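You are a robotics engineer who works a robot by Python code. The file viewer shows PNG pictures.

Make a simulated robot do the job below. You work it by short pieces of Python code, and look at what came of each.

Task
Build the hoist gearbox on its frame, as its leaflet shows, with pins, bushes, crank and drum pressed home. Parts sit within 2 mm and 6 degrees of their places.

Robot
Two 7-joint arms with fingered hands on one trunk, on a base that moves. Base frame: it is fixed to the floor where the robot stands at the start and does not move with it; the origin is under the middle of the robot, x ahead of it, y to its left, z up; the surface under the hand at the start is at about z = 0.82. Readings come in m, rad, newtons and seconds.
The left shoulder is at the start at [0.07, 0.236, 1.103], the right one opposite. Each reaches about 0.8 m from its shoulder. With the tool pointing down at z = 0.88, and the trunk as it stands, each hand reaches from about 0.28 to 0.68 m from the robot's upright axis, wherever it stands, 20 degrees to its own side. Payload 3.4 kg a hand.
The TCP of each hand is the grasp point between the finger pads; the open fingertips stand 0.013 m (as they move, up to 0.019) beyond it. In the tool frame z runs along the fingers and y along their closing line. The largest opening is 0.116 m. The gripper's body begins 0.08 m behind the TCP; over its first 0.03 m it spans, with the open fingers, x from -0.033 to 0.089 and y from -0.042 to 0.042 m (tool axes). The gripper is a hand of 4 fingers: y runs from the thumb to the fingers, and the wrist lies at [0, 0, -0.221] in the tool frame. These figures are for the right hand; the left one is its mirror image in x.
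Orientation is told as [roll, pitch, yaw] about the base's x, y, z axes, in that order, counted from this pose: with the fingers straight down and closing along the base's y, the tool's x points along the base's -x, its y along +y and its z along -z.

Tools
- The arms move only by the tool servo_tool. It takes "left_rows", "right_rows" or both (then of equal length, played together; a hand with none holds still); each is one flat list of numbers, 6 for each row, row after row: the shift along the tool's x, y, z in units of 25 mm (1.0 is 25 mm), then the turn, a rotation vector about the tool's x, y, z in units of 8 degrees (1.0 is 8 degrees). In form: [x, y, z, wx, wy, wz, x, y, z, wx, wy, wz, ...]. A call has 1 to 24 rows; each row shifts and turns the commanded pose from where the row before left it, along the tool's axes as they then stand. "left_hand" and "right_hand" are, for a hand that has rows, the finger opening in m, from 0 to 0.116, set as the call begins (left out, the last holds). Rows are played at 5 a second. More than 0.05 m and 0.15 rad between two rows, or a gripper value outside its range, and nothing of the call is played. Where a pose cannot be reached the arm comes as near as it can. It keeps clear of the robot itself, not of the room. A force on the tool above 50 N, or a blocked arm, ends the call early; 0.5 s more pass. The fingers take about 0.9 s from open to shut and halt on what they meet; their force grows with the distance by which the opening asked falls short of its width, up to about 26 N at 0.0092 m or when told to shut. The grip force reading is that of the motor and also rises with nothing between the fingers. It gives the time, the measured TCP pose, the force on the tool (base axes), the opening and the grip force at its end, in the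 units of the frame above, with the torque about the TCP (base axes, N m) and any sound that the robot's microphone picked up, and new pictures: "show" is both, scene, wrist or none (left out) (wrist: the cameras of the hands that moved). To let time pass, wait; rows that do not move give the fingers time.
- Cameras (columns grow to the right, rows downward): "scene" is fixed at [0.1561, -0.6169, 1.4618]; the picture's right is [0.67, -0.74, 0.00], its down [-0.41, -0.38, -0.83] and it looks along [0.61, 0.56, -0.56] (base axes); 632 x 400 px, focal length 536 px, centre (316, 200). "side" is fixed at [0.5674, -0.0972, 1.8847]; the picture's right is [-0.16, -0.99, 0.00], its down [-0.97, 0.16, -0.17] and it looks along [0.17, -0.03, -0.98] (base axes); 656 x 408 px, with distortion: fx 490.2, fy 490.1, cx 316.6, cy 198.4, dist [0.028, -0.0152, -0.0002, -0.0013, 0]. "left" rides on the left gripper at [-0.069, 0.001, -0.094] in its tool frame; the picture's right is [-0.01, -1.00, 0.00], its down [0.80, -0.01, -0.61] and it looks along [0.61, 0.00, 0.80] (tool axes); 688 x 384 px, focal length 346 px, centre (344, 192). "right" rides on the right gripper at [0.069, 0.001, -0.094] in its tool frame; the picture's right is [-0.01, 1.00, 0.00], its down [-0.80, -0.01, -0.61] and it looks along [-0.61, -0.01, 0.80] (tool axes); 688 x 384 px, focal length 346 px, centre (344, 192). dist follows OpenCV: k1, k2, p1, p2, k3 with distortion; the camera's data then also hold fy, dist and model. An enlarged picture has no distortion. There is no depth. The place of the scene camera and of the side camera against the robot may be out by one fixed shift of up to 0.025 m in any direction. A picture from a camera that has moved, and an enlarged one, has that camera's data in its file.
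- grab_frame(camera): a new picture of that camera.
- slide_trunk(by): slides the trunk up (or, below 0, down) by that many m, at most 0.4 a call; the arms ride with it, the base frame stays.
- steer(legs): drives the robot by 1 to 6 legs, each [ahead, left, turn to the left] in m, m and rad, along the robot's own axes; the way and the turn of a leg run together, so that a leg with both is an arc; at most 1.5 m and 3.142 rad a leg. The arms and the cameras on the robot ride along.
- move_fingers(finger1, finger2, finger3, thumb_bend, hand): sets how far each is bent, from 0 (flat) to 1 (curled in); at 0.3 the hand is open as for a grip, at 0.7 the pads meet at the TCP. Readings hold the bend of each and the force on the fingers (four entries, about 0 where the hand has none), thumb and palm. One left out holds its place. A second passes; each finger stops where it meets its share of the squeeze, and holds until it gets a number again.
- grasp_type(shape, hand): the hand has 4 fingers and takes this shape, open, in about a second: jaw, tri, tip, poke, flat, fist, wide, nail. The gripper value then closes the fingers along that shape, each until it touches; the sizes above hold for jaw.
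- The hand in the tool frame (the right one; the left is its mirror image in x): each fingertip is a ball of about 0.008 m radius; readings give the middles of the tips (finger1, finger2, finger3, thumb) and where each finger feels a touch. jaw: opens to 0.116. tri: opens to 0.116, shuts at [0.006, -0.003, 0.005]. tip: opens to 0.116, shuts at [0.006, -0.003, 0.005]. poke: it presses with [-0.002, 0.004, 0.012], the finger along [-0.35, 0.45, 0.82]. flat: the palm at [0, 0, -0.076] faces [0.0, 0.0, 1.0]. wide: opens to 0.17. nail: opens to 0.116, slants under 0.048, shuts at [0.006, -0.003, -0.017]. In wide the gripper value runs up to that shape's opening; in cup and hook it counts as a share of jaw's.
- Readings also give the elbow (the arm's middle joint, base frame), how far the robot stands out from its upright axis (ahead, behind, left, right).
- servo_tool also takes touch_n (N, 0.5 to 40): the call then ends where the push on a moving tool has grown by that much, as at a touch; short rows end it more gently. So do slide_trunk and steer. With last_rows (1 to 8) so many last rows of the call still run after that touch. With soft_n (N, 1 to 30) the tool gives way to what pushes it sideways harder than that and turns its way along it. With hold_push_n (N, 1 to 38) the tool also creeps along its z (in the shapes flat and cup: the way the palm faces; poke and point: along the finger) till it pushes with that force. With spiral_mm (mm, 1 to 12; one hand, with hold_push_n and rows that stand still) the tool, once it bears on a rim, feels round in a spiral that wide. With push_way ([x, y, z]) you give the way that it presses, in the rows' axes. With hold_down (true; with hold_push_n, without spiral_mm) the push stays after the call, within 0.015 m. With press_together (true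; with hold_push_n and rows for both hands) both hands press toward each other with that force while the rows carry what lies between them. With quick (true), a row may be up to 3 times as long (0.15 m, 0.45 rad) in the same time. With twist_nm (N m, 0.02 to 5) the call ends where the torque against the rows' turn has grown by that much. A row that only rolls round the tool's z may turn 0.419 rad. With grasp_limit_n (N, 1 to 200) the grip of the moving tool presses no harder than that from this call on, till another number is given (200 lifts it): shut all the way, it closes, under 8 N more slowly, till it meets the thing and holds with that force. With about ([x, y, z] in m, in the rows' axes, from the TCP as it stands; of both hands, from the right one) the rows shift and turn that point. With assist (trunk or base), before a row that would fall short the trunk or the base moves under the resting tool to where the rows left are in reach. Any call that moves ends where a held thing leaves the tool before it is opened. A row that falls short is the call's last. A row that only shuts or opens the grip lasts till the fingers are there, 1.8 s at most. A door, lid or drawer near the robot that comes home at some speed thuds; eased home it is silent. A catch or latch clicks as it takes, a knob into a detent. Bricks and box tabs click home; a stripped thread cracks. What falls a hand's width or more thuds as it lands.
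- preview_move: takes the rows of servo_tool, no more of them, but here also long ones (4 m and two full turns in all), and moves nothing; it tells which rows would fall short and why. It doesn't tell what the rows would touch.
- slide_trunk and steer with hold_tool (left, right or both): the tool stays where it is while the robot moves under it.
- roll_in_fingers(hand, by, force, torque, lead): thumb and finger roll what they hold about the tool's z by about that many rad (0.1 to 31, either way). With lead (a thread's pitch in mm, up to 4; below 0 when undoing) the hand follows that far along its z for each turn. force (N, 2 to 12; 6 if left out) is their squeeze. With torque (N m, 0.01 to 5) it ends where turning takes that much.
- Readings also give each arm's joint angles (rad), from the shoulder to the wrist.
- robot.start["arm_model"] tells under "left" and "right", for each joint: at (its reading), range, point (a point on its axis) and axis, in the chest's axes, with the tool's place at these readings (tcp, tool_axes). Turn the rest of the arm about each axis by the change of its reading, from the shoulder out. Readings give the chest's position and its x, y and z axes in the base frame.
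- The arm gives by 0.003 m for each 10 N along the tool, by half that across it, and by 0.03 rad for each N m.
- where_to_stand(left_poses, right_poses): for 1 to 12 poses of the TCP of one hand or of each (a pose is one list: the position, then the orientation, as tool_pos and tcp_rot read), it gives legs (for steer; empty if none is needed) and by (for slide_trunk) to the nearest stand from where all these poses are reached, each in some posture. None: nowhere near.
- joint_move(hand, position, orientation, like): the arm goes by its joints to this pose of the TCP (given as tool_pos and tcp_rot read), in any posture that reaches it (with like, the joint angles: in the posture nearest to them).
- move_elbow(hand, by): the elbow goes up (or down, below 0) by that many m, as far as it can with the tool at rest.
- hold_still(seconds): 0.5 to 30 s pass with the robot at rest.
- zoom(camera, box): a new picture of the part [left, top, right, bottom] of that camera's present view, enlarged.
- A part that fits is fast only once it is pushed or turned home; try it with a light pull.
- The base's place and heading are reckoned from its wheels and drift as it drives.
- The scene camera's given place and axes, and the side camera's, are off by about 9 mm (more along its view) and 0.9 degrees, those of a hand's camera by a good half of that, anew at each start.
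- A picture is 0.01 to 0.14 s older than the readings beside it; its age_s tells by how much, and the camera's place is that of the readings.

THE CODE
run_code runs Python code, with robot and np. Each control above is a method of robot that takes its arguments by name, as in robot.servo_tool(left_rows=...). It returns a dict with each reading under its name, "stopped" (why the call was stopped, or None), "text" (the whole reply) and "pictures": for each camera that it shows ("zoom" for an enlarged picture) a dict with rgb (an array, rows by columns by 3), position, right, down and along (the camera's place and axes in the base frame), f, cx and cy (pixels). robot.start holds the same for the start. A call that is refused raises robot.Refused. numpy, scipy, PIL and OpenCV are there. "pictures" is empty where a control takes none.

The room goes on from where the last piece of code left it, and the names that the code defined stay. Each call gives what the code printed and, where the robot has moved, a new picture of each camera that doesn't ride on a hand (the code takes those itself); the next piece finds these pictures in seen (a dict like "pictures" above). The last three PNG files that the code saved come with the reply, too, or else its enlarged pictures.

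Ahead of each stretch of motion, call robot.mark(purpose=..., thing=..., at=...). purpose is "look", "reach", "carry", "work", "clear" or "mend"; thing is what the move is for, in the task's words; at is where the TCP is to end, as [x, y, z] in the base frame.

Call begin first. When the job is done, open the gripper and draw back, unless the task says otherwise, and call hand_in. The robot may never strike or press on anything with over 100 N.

Request:
begin()

```text
The code runs in /workdir/runs/start0.
clock: 0.0
left_tool_pos: [0.5604, 0.111, 1.1528]
left_tcp_rot: [0.001, 0.001, 0.001]
left_force: [-0.3, -0.2, 0.1]
left_moment: [0.0, -0.03, -0.02]
left_width: 0.1162
left_grasp_force: 0.0
left_shape: jaw
left_bend: [0.3, 0.3, 0.3, 0.3]
left_finger forces: [0.1, 0.1, 0.0, 0.0, 0.1, 0.1]
left_fingertips: [[-0.0197, 0.0655, 0.0053], [0.0182, 0.066, 0.0051], [0.0189, -0.0663, 0.0052], [-0.0184, -0.0662, 0.0047]]
left_joint angles: [2.091, 0.054, -1.616, 0.513, -1.285, 2.011, -1.058]
left_elbow: [0.3077, 0.2223, 1.2353]
right_tool_pos: [0.3641, -0.3042, 1.0879]
right_tcp_rot: [0.002, 0.002, 0.0]
right_force: [-0.5, 0.3, -0.1]
right_moment: [-0.02, 0.0, -0.01]
right_width: 0.1159
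right_grasp_force: 0.0
right_shape: jaw
right_bend: [0.3, 0.3, 0.3, 0.3]
right_finger forces: [0.0, 0.0, 0.0, 0.0, 0.0, 0.0]
right_fingertips: [[0.0199, 0.0663, 0.0057], [-0.0184, 0.0657, 0.0048], [-0.0194, -0.0659, 0.0052], [0.0187, -0.0658, 0.0063]]
right_joint angles: [-0.082, 2.119, 0.532, 1.986, 2.246, -1.691, -0.939]
right_elbow: [0.1108, -0.4608, 1.2521]
trunk travel left (down, up): [-0.61, 0.33]
robot x, y, heading: [0.0021, -0.0004, 0.002]
stands out: [0.657, 0.263, 0.294, 0.54]
chest position: [0.0025, 0.0001, 1.1039]
chest axes: [[1.0, 0.0, -0.0026], [0.0, 1.0, 0.001], [0.0026, -0.001, 1.0]]
at 0 s; pictures: scene, side
```

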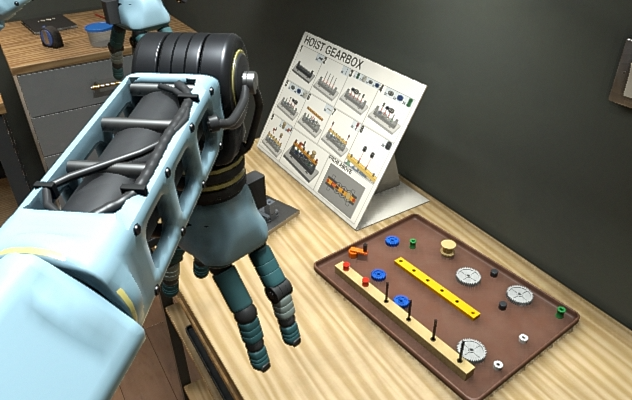

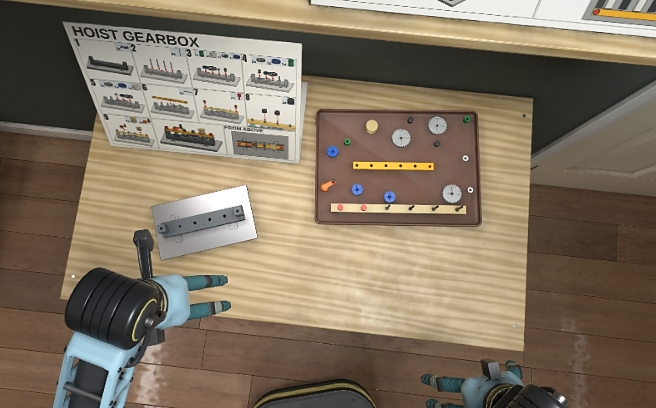

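```python
from PIL import Image
import cv2
print(robot.start.keys())
def save(p,name):
    Image.fromarray(p['rgb']).save(name)
r=robot.zoom(camera='side',box=[60,15,310,170]); print(r['text']); save(r['pictures']['zoom'],'a.png')
r=robot.zoom(camera='scene',box=[250,25,435,235]); save(r['pictures']['zoom'],'b.png')
r=robot.zoom(camera='side',box=[305,100,490,235]); save(r['pictures']['zoom'],'c.png')
print({k:(v if k!='rgb' else v.shape) for k,v in r['pictures']['zoom'].items()})
```

```text
dict_keys(['stopped', 'text', 'clock', 'left_tool_pos', 'left_tcp_rot', 'left_force', 'left_moment', 'left_width', 'left_grasp_force', 'left_shape', 'left_bend', 'left_finger forces', 'left_fingertips', 'left_joint angles', 'left_elbow', 'right_tool_pos', 'right_tcp_rot', 'right_force', 'right_moment', 'right_width', 'right_grasp_force', 'right_shape', 'right_bend', 'right_finger forces', 'right_fingertips', 'right_joint angles', 'right_elbow', 'trunk travel left (down, up)', 'robot x, y, heading', 'stands out', 'chest position', 'chest axes', 'pictures', 'arm_model'])
2.65 times; it has an f, cx and cy of its own
{'position': array([ 0.5674, -0.0972,  1.8847]), 'right': array([-0.1606, -0.987 ,  0.    ]), 'down': array([-0.9721,  0.1581, -0.1731]), 'along': array([ 0.1708, -0.0278, -0.9849]), 'f': 1495.9, 'cx': 81.6, 'cy': 299.8, 'age_s': 0.103, 'rgb': (412, 656, 3)}
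at 0 s; pictures: a.png, b.png, c.png
```

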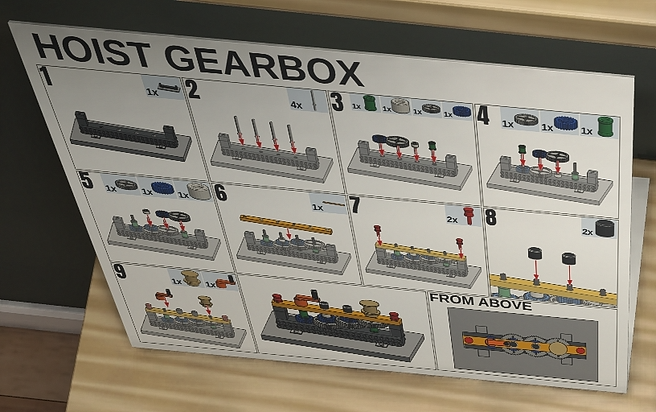

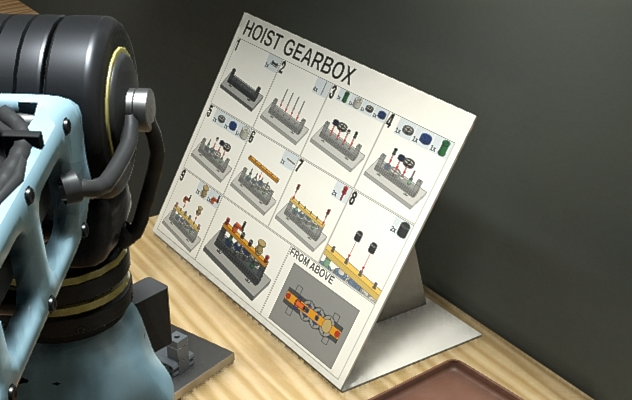

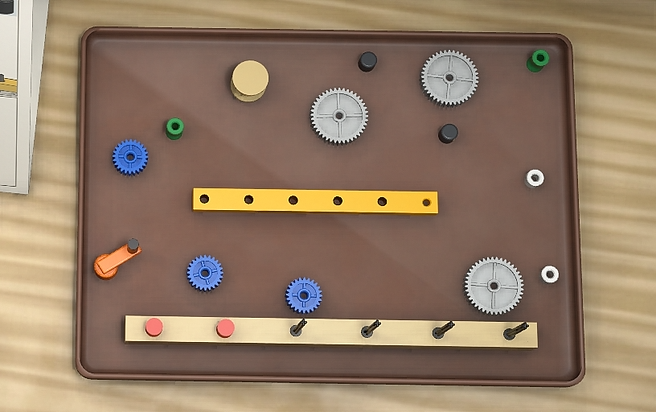

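```python
def z(cam,box,name,scale=2):
    r=robot.zoom(camera=cam,box=box)
    p=r['pictures']['zoom']
    im=Image.fromarray(p['rgb'])
    im=im.resize((int(im.width*scale),int(im.height*scale)),Image.LANCZOS)
    im.save(name)
    return p
z('side',[180,42,250,92],'a.png')
z('side',[235,48,305,98],'b.png')
z('side',[85,72,155,122],'c.png')
```

```text
at 0 s; pictures: a.png, b.png, c.png
```

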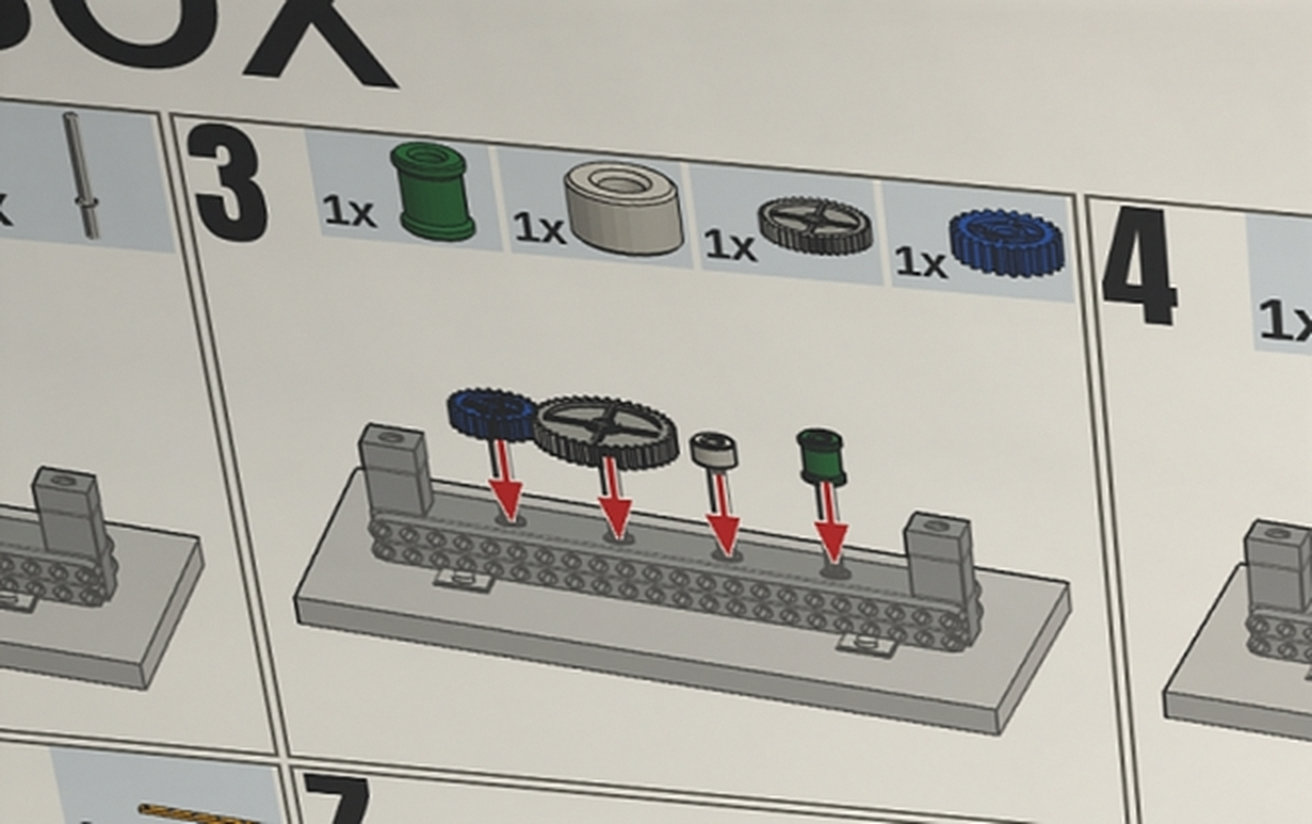

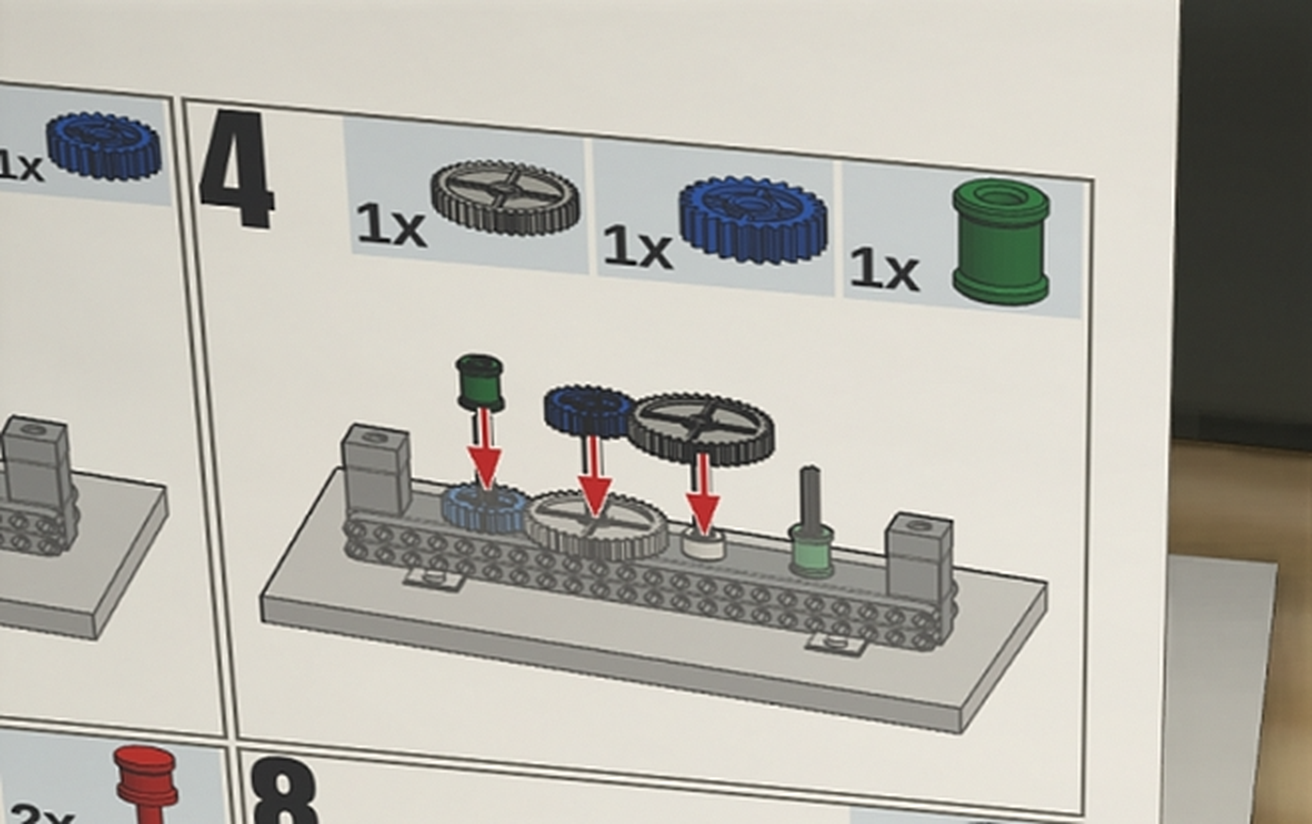

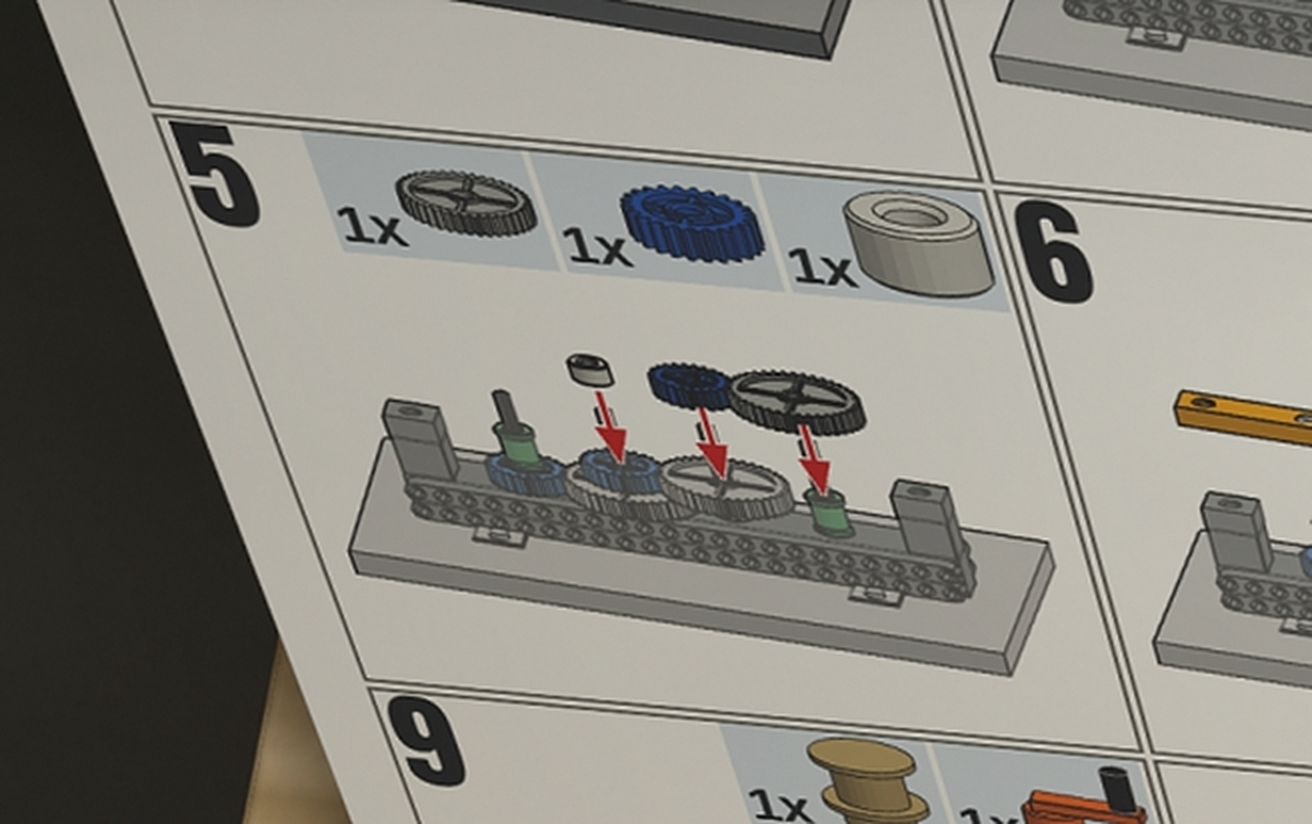

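```python
z('side',[72,32,192,87],'a.png')
z('side',[138,78,248,125],'b.png')
z('side',[238,85,308,135],'c.png')
```

```text
at 0 s; pictures: a.png, b.png, c.png
```

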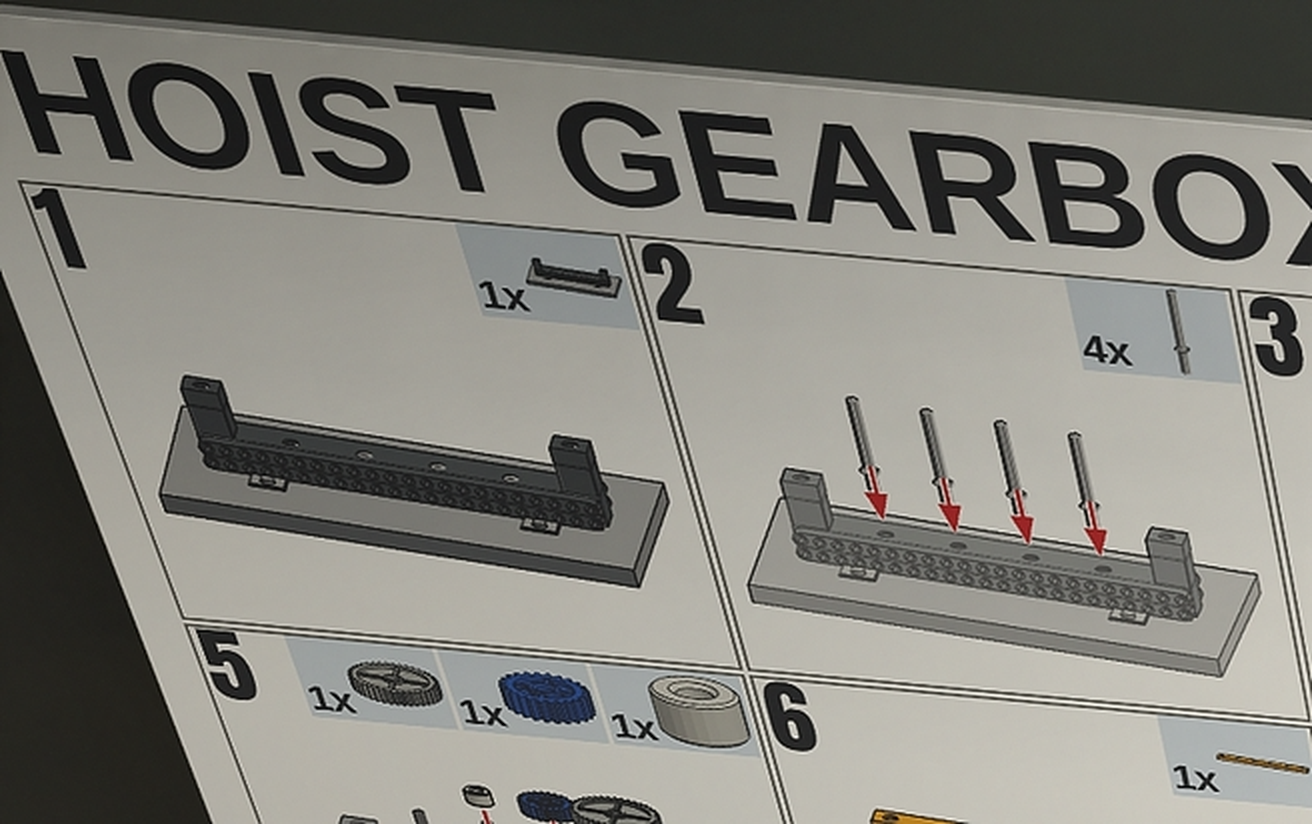

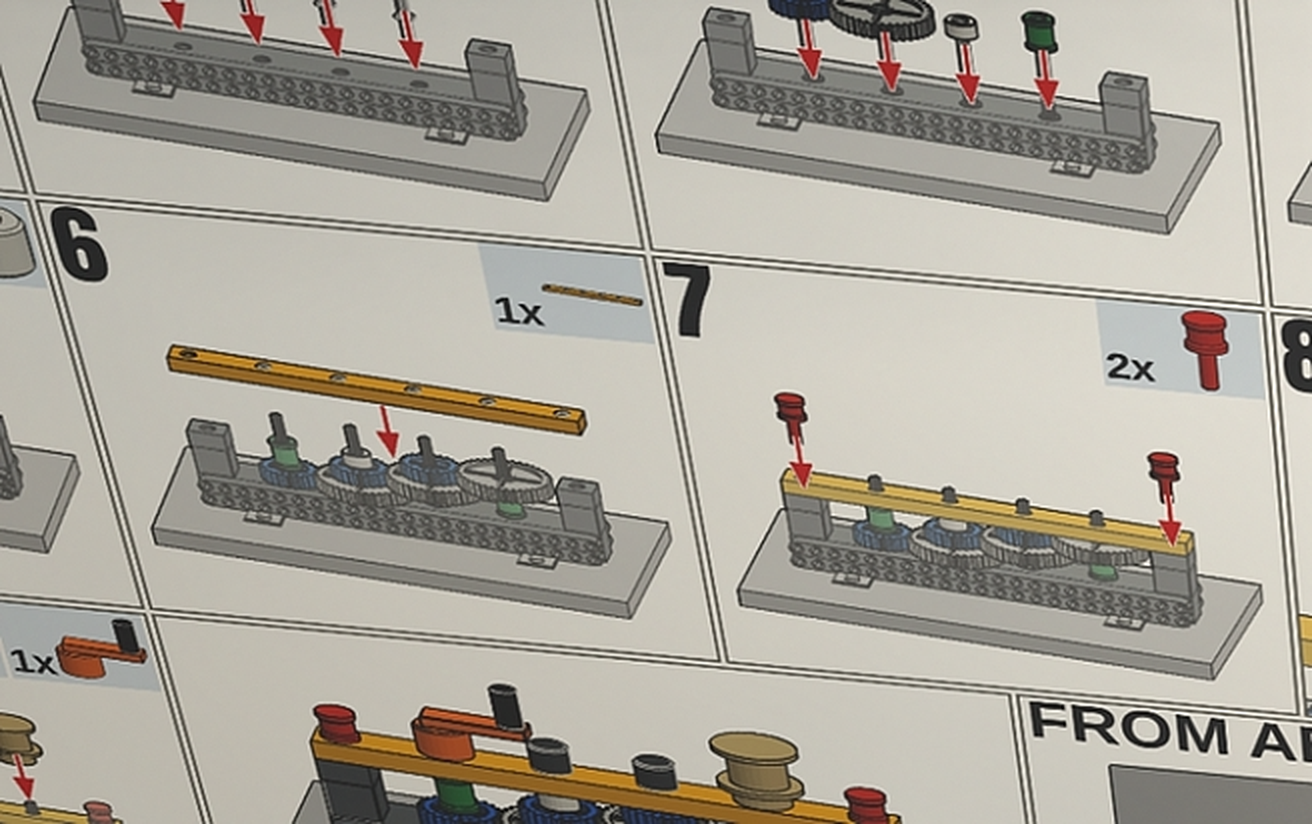

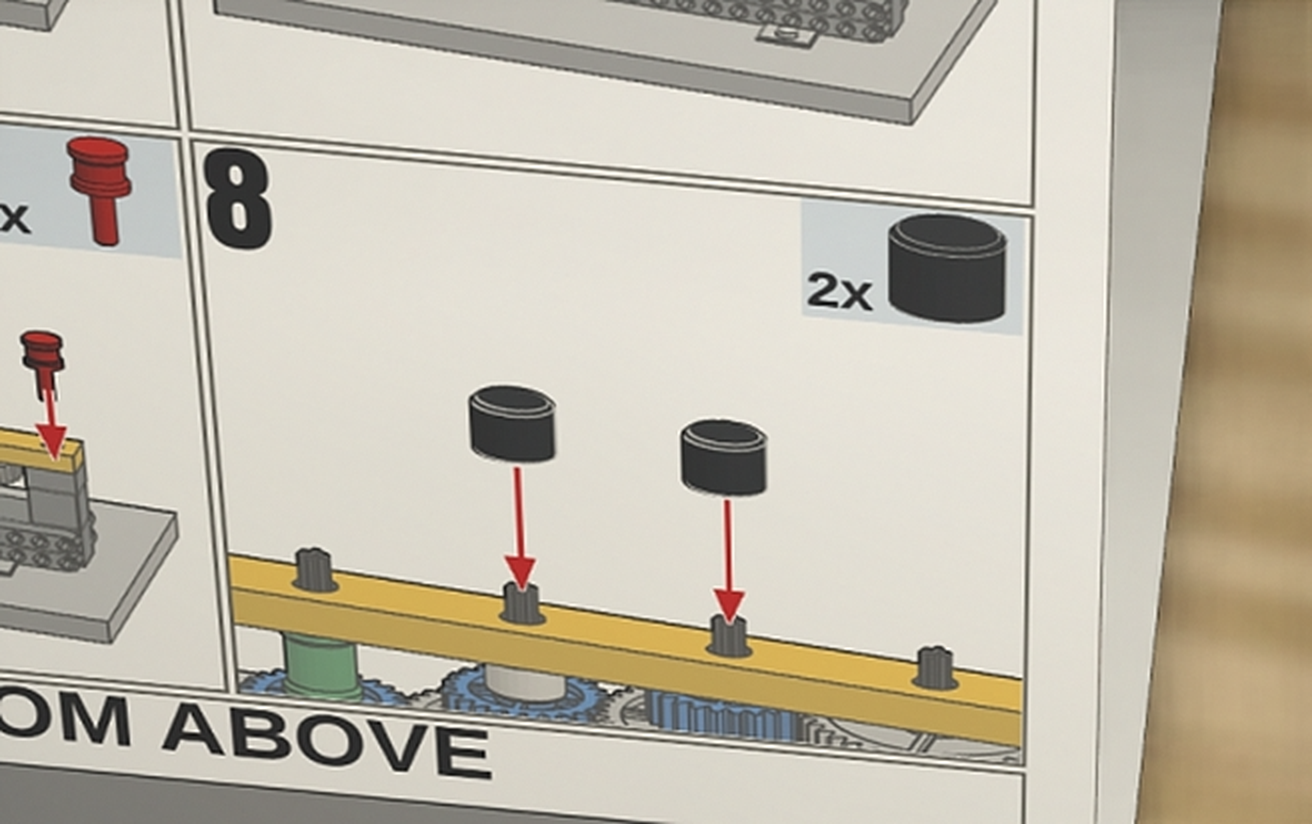

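```python
z('side',[100,110,165,152],'a.png')
z('side',[155,115,230,160],'b.png')
z('side',[222,122,297,167],'c.png')
```

```text
at 0 s; pictures: a.png, b.png, c.png
```

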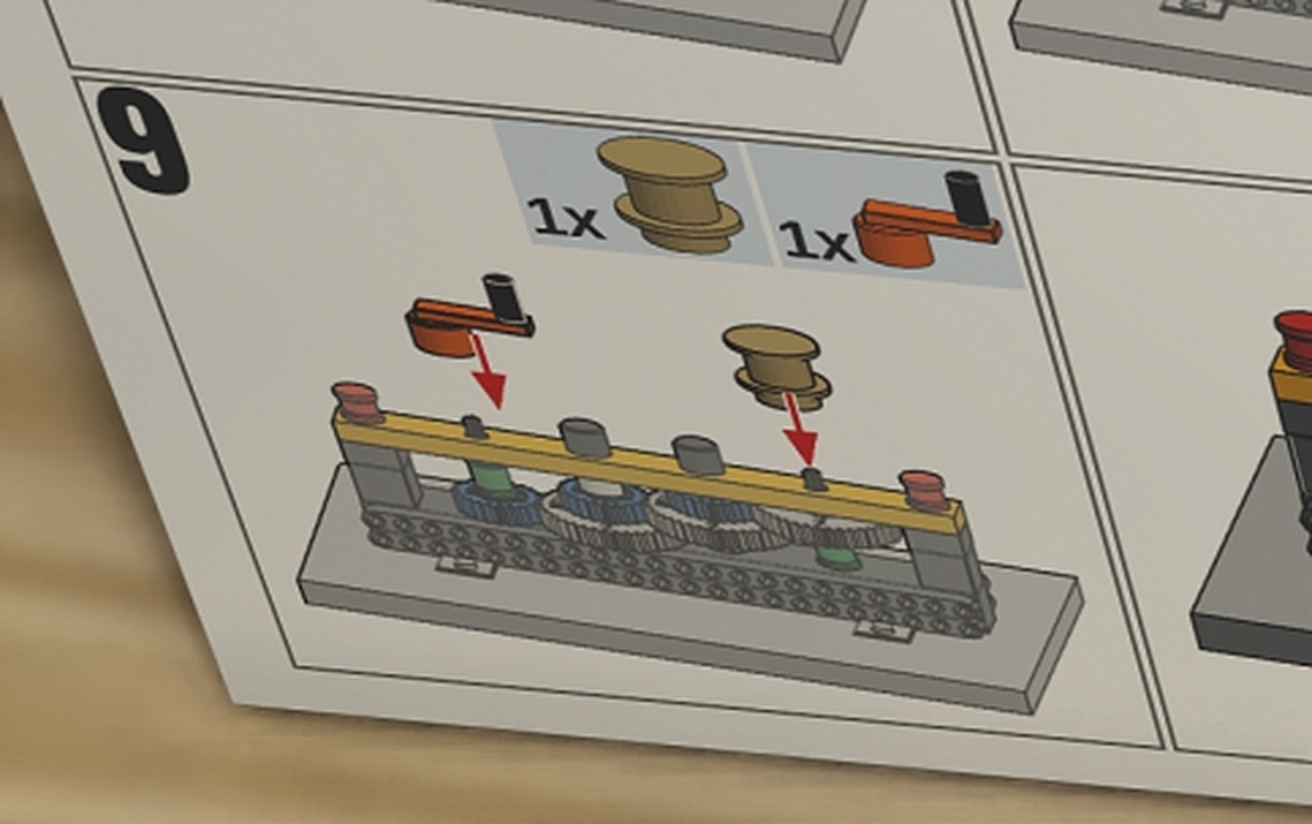

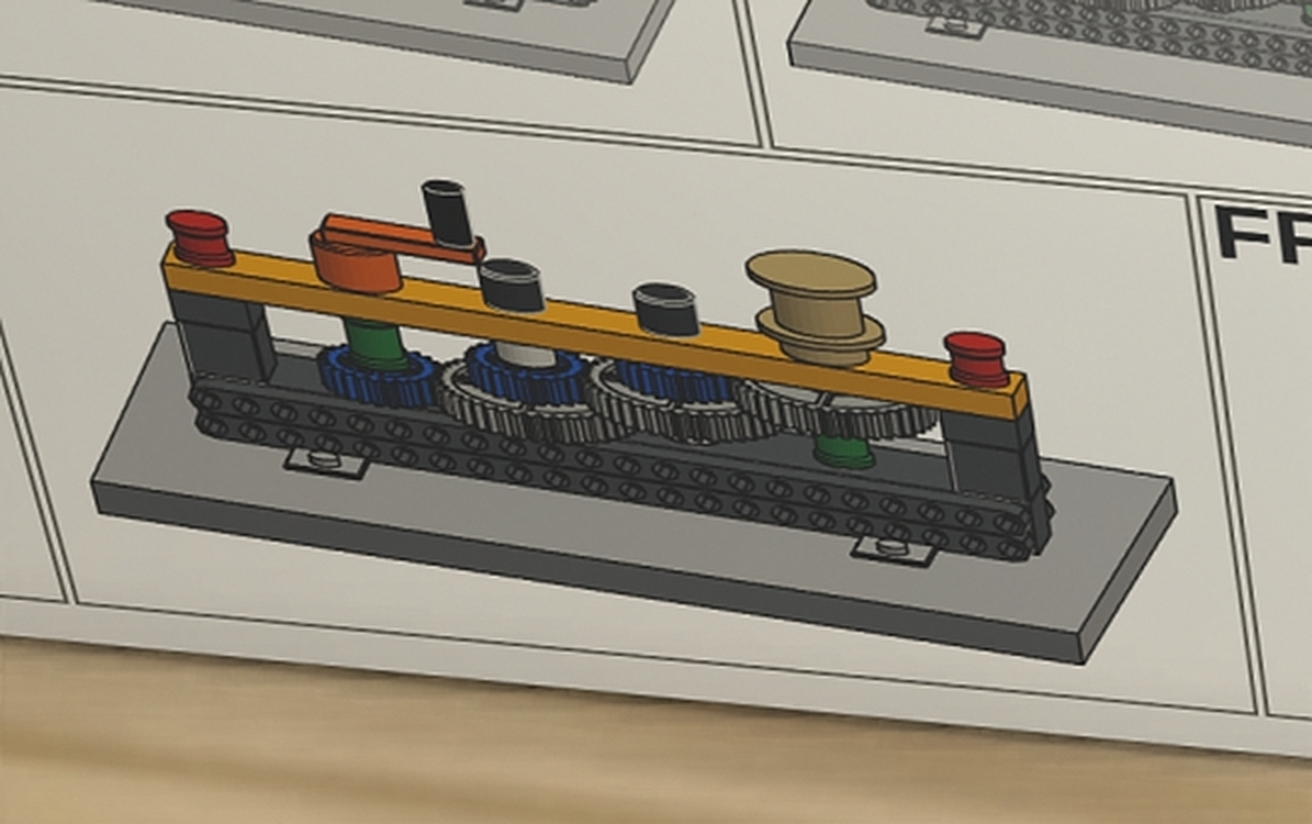

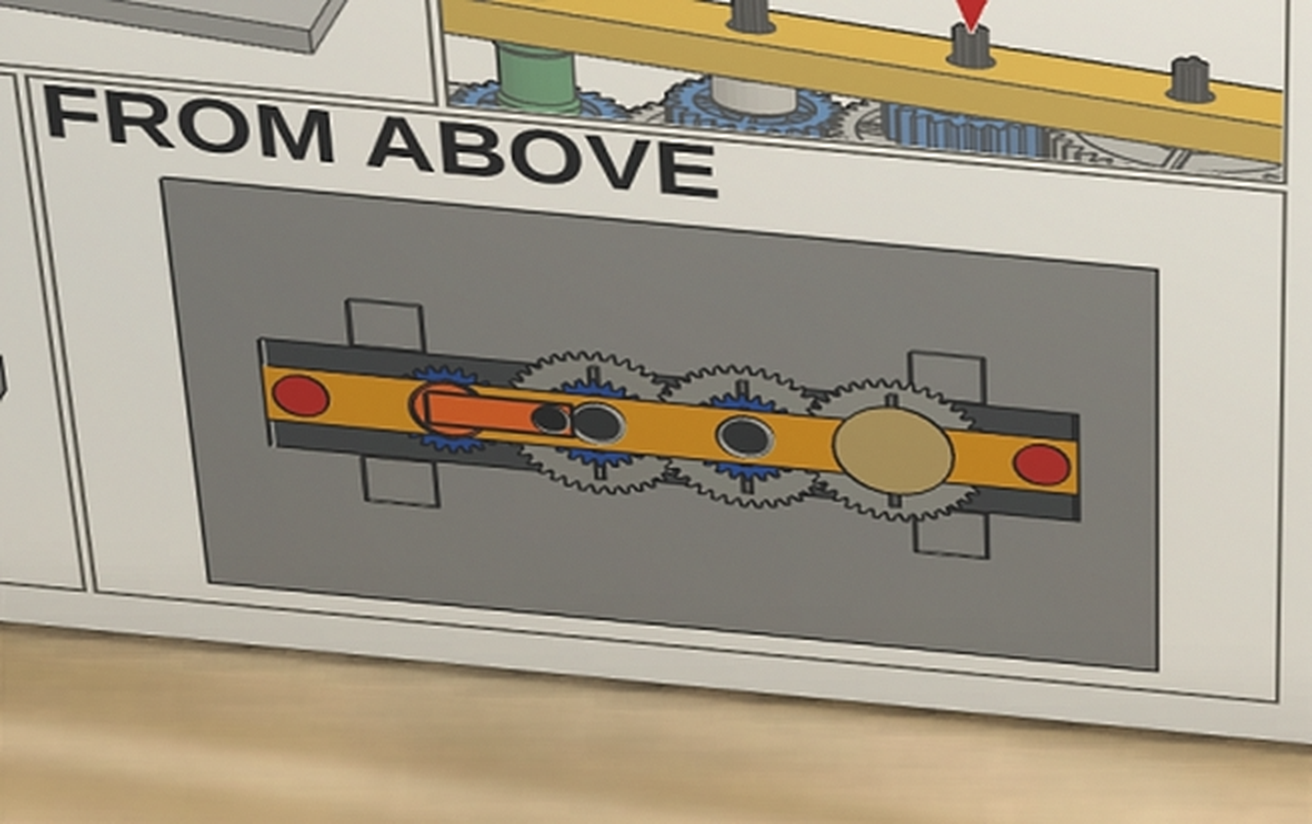

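```python
pf=z('side',[145,178,265,268],'a.png')
z('scene',[305,205,470,330],'b.png')
z('scene',[420,240,590,400],'c.png')
```

```text
at 0 s; pictures: a.png, b.png, c.png
```

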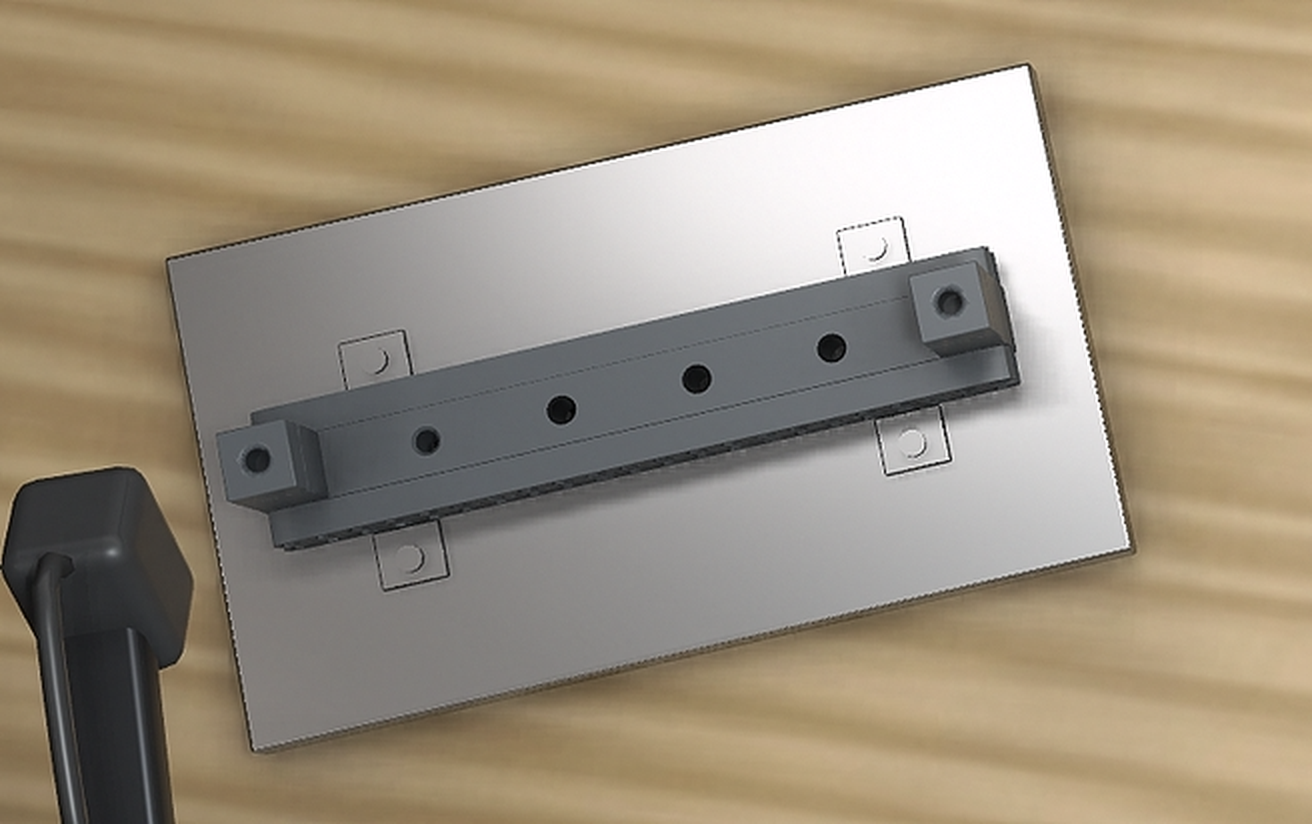

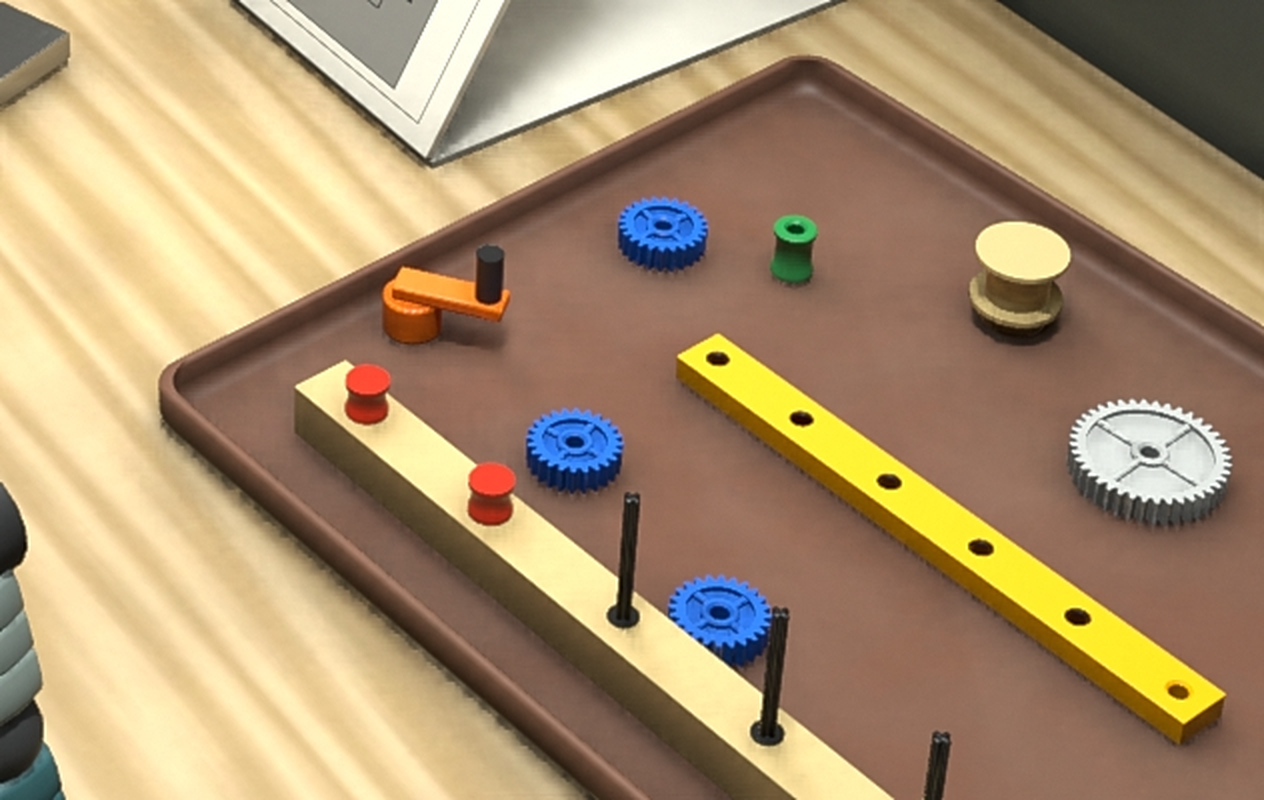

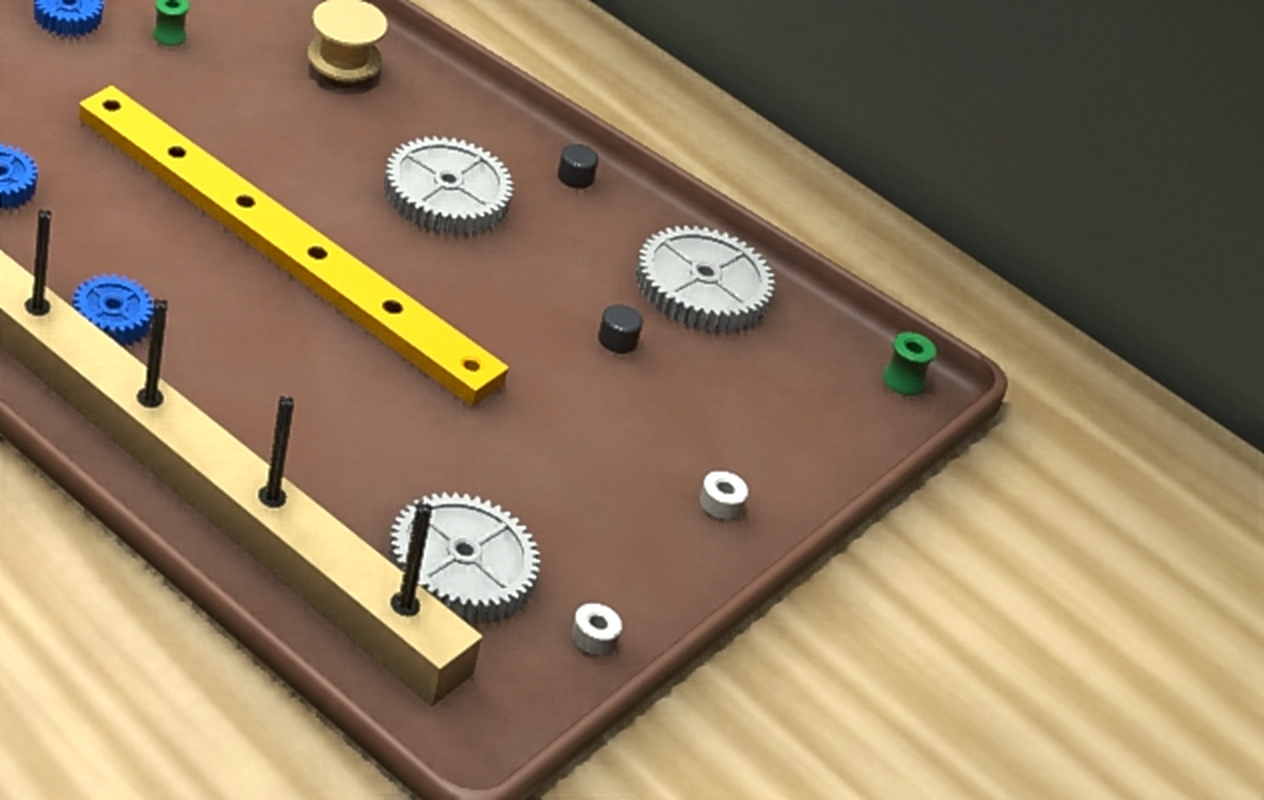

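```python
def g(cam,name,scale=2):
    r=robot.grab_frame(camera=cam)
    p=r['pictures'][cam]
    im=Image.fromarray(p['rgb'])
    im=im.resize((int(im.width*scale),int(im.height*scale)),Image.LANCZOS)
    im.save(name)
    return p
pl=g('left','a.png'); pr=g('right','b.png')
z('side',[300,0,656,100],'c.png')
print({k:v for k,v in pl.items() if k!='rgb'})
print({k:v for k,v in pr.items() if k!='rgb'})
print(robot.start['arm_model'])
```

```text
{'position': array([0.6324, 0.113 , 1.2471]), 'right': array([ 1.010e-02, -9.999e-01, -5.000e-04]), 'down': array([-0.7944, -0.0083,  0.6074]), 'along': array([-0.6074, -0.0057, -0.7944]), 'f': 345.9, 'cx': 344.0, 'cy': 192.0, 'age_s': 0.095}
{'position': array([ 0.2954, -0.3029,  1.1825]), 'right': array([9.3e-03, 1.0e+00, 8.0e-04]), 'down': array([ 0.7954, -0.0079,  0.606 ]), 'along': array([ 0.606 , -0.005 , -0.7955]), 'f': 345.9, 'cx': 344.0, 'cy': 192.0, 'age_s': 0.104}
{'left': {'at': [2.0916, 0.05323, -1.616, 0.51295, -1.28543, 2.01027, -1.05784], 'range': [[-1.15192, 2.96706], [-0.40143, 2.56563], [-2.56563, 2.56563], [0.03491, 2.51327], [-2.86234, 2.86234], [-2.00713, 2.00713], [-3.00197, 3.00197]], 'point': [[0.0671, 0.1703, 0.0001], [0.0671, 0.2372, 0.0], [0.1381, 0.2416, 0.041], [0.3057, 0.2233, 0.1362], [0.3926, 0.206, 0.1852], [0.555, 0.1146, 0.2738], [0.5553, 0.1145, 0.2188]], 'axis': [[0.0, -1.0, 0.001], [-0.4999, 0.0009, 0.8661], [-0.8649, -0.0537, -0.4991], [0.4973, 0.0443, -0.8665], [-0.7873, 0.4428, -0.4292], [0.4899, 0.8718, 0.0007], [-0.004, 0.0014, 1.0]], 'slides': [False, False, False, False, False, False, False], 'tcp': [0.5559, 0.1143, 0.0523], 'tool_axes': [[-1.0, -0.001, -0.004], [-0.001, 1.0, -0.0014], [0.004, -0.0014, -1.0]]}, 'right': {'at': [-0.08151, 2.11918, 0.53302, 1.98618, 2.24641, -1.69122,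 -0.93811], 'range': [[-1.15192, 2.96706], [-0.40143, 2.56563], [-2.56563, 2.56563], [0.03491, 2.51327], [-2.86234, 2.86234], [-2.00713, 2.00713], [-3.00197, 3.00197]], 'point': [[0.0671, -0.1681, 0.0004], [0.0671, -0.235, 0.0005], [0.0705, -0.3049, 0.0432], [0.104, -0.4606, 0.1533], [0.1931, -0.4229, 0.1831], [0.3583, -0.3018, 0.2085], [0.3585, -0.3018, 0.1535]], 'axis': [[0.0, -1.0, 0.001], [-0.9969, 0.0001, 0.0789], [0.0411, -0.8528, 0.5206], [-0.4486, 0.4498, 0.7723], [0.8003, 0.5869, 0.123], [0.591, -0.8066, 0.0034], [0.0044, -0.0011, -1.0]], 'slides': [False, False, False, False, False, False, False], 'tcp': [0.3592, -0.302, -0.0129], 'tool_axes': [[-1.0, 0.0003, -0.0044], [0.0003, 1.0, -0.0011], [0.0044, -0.0011, -1.0]]}}
at 0 s; pictures: a.png, b.png, c.png
```

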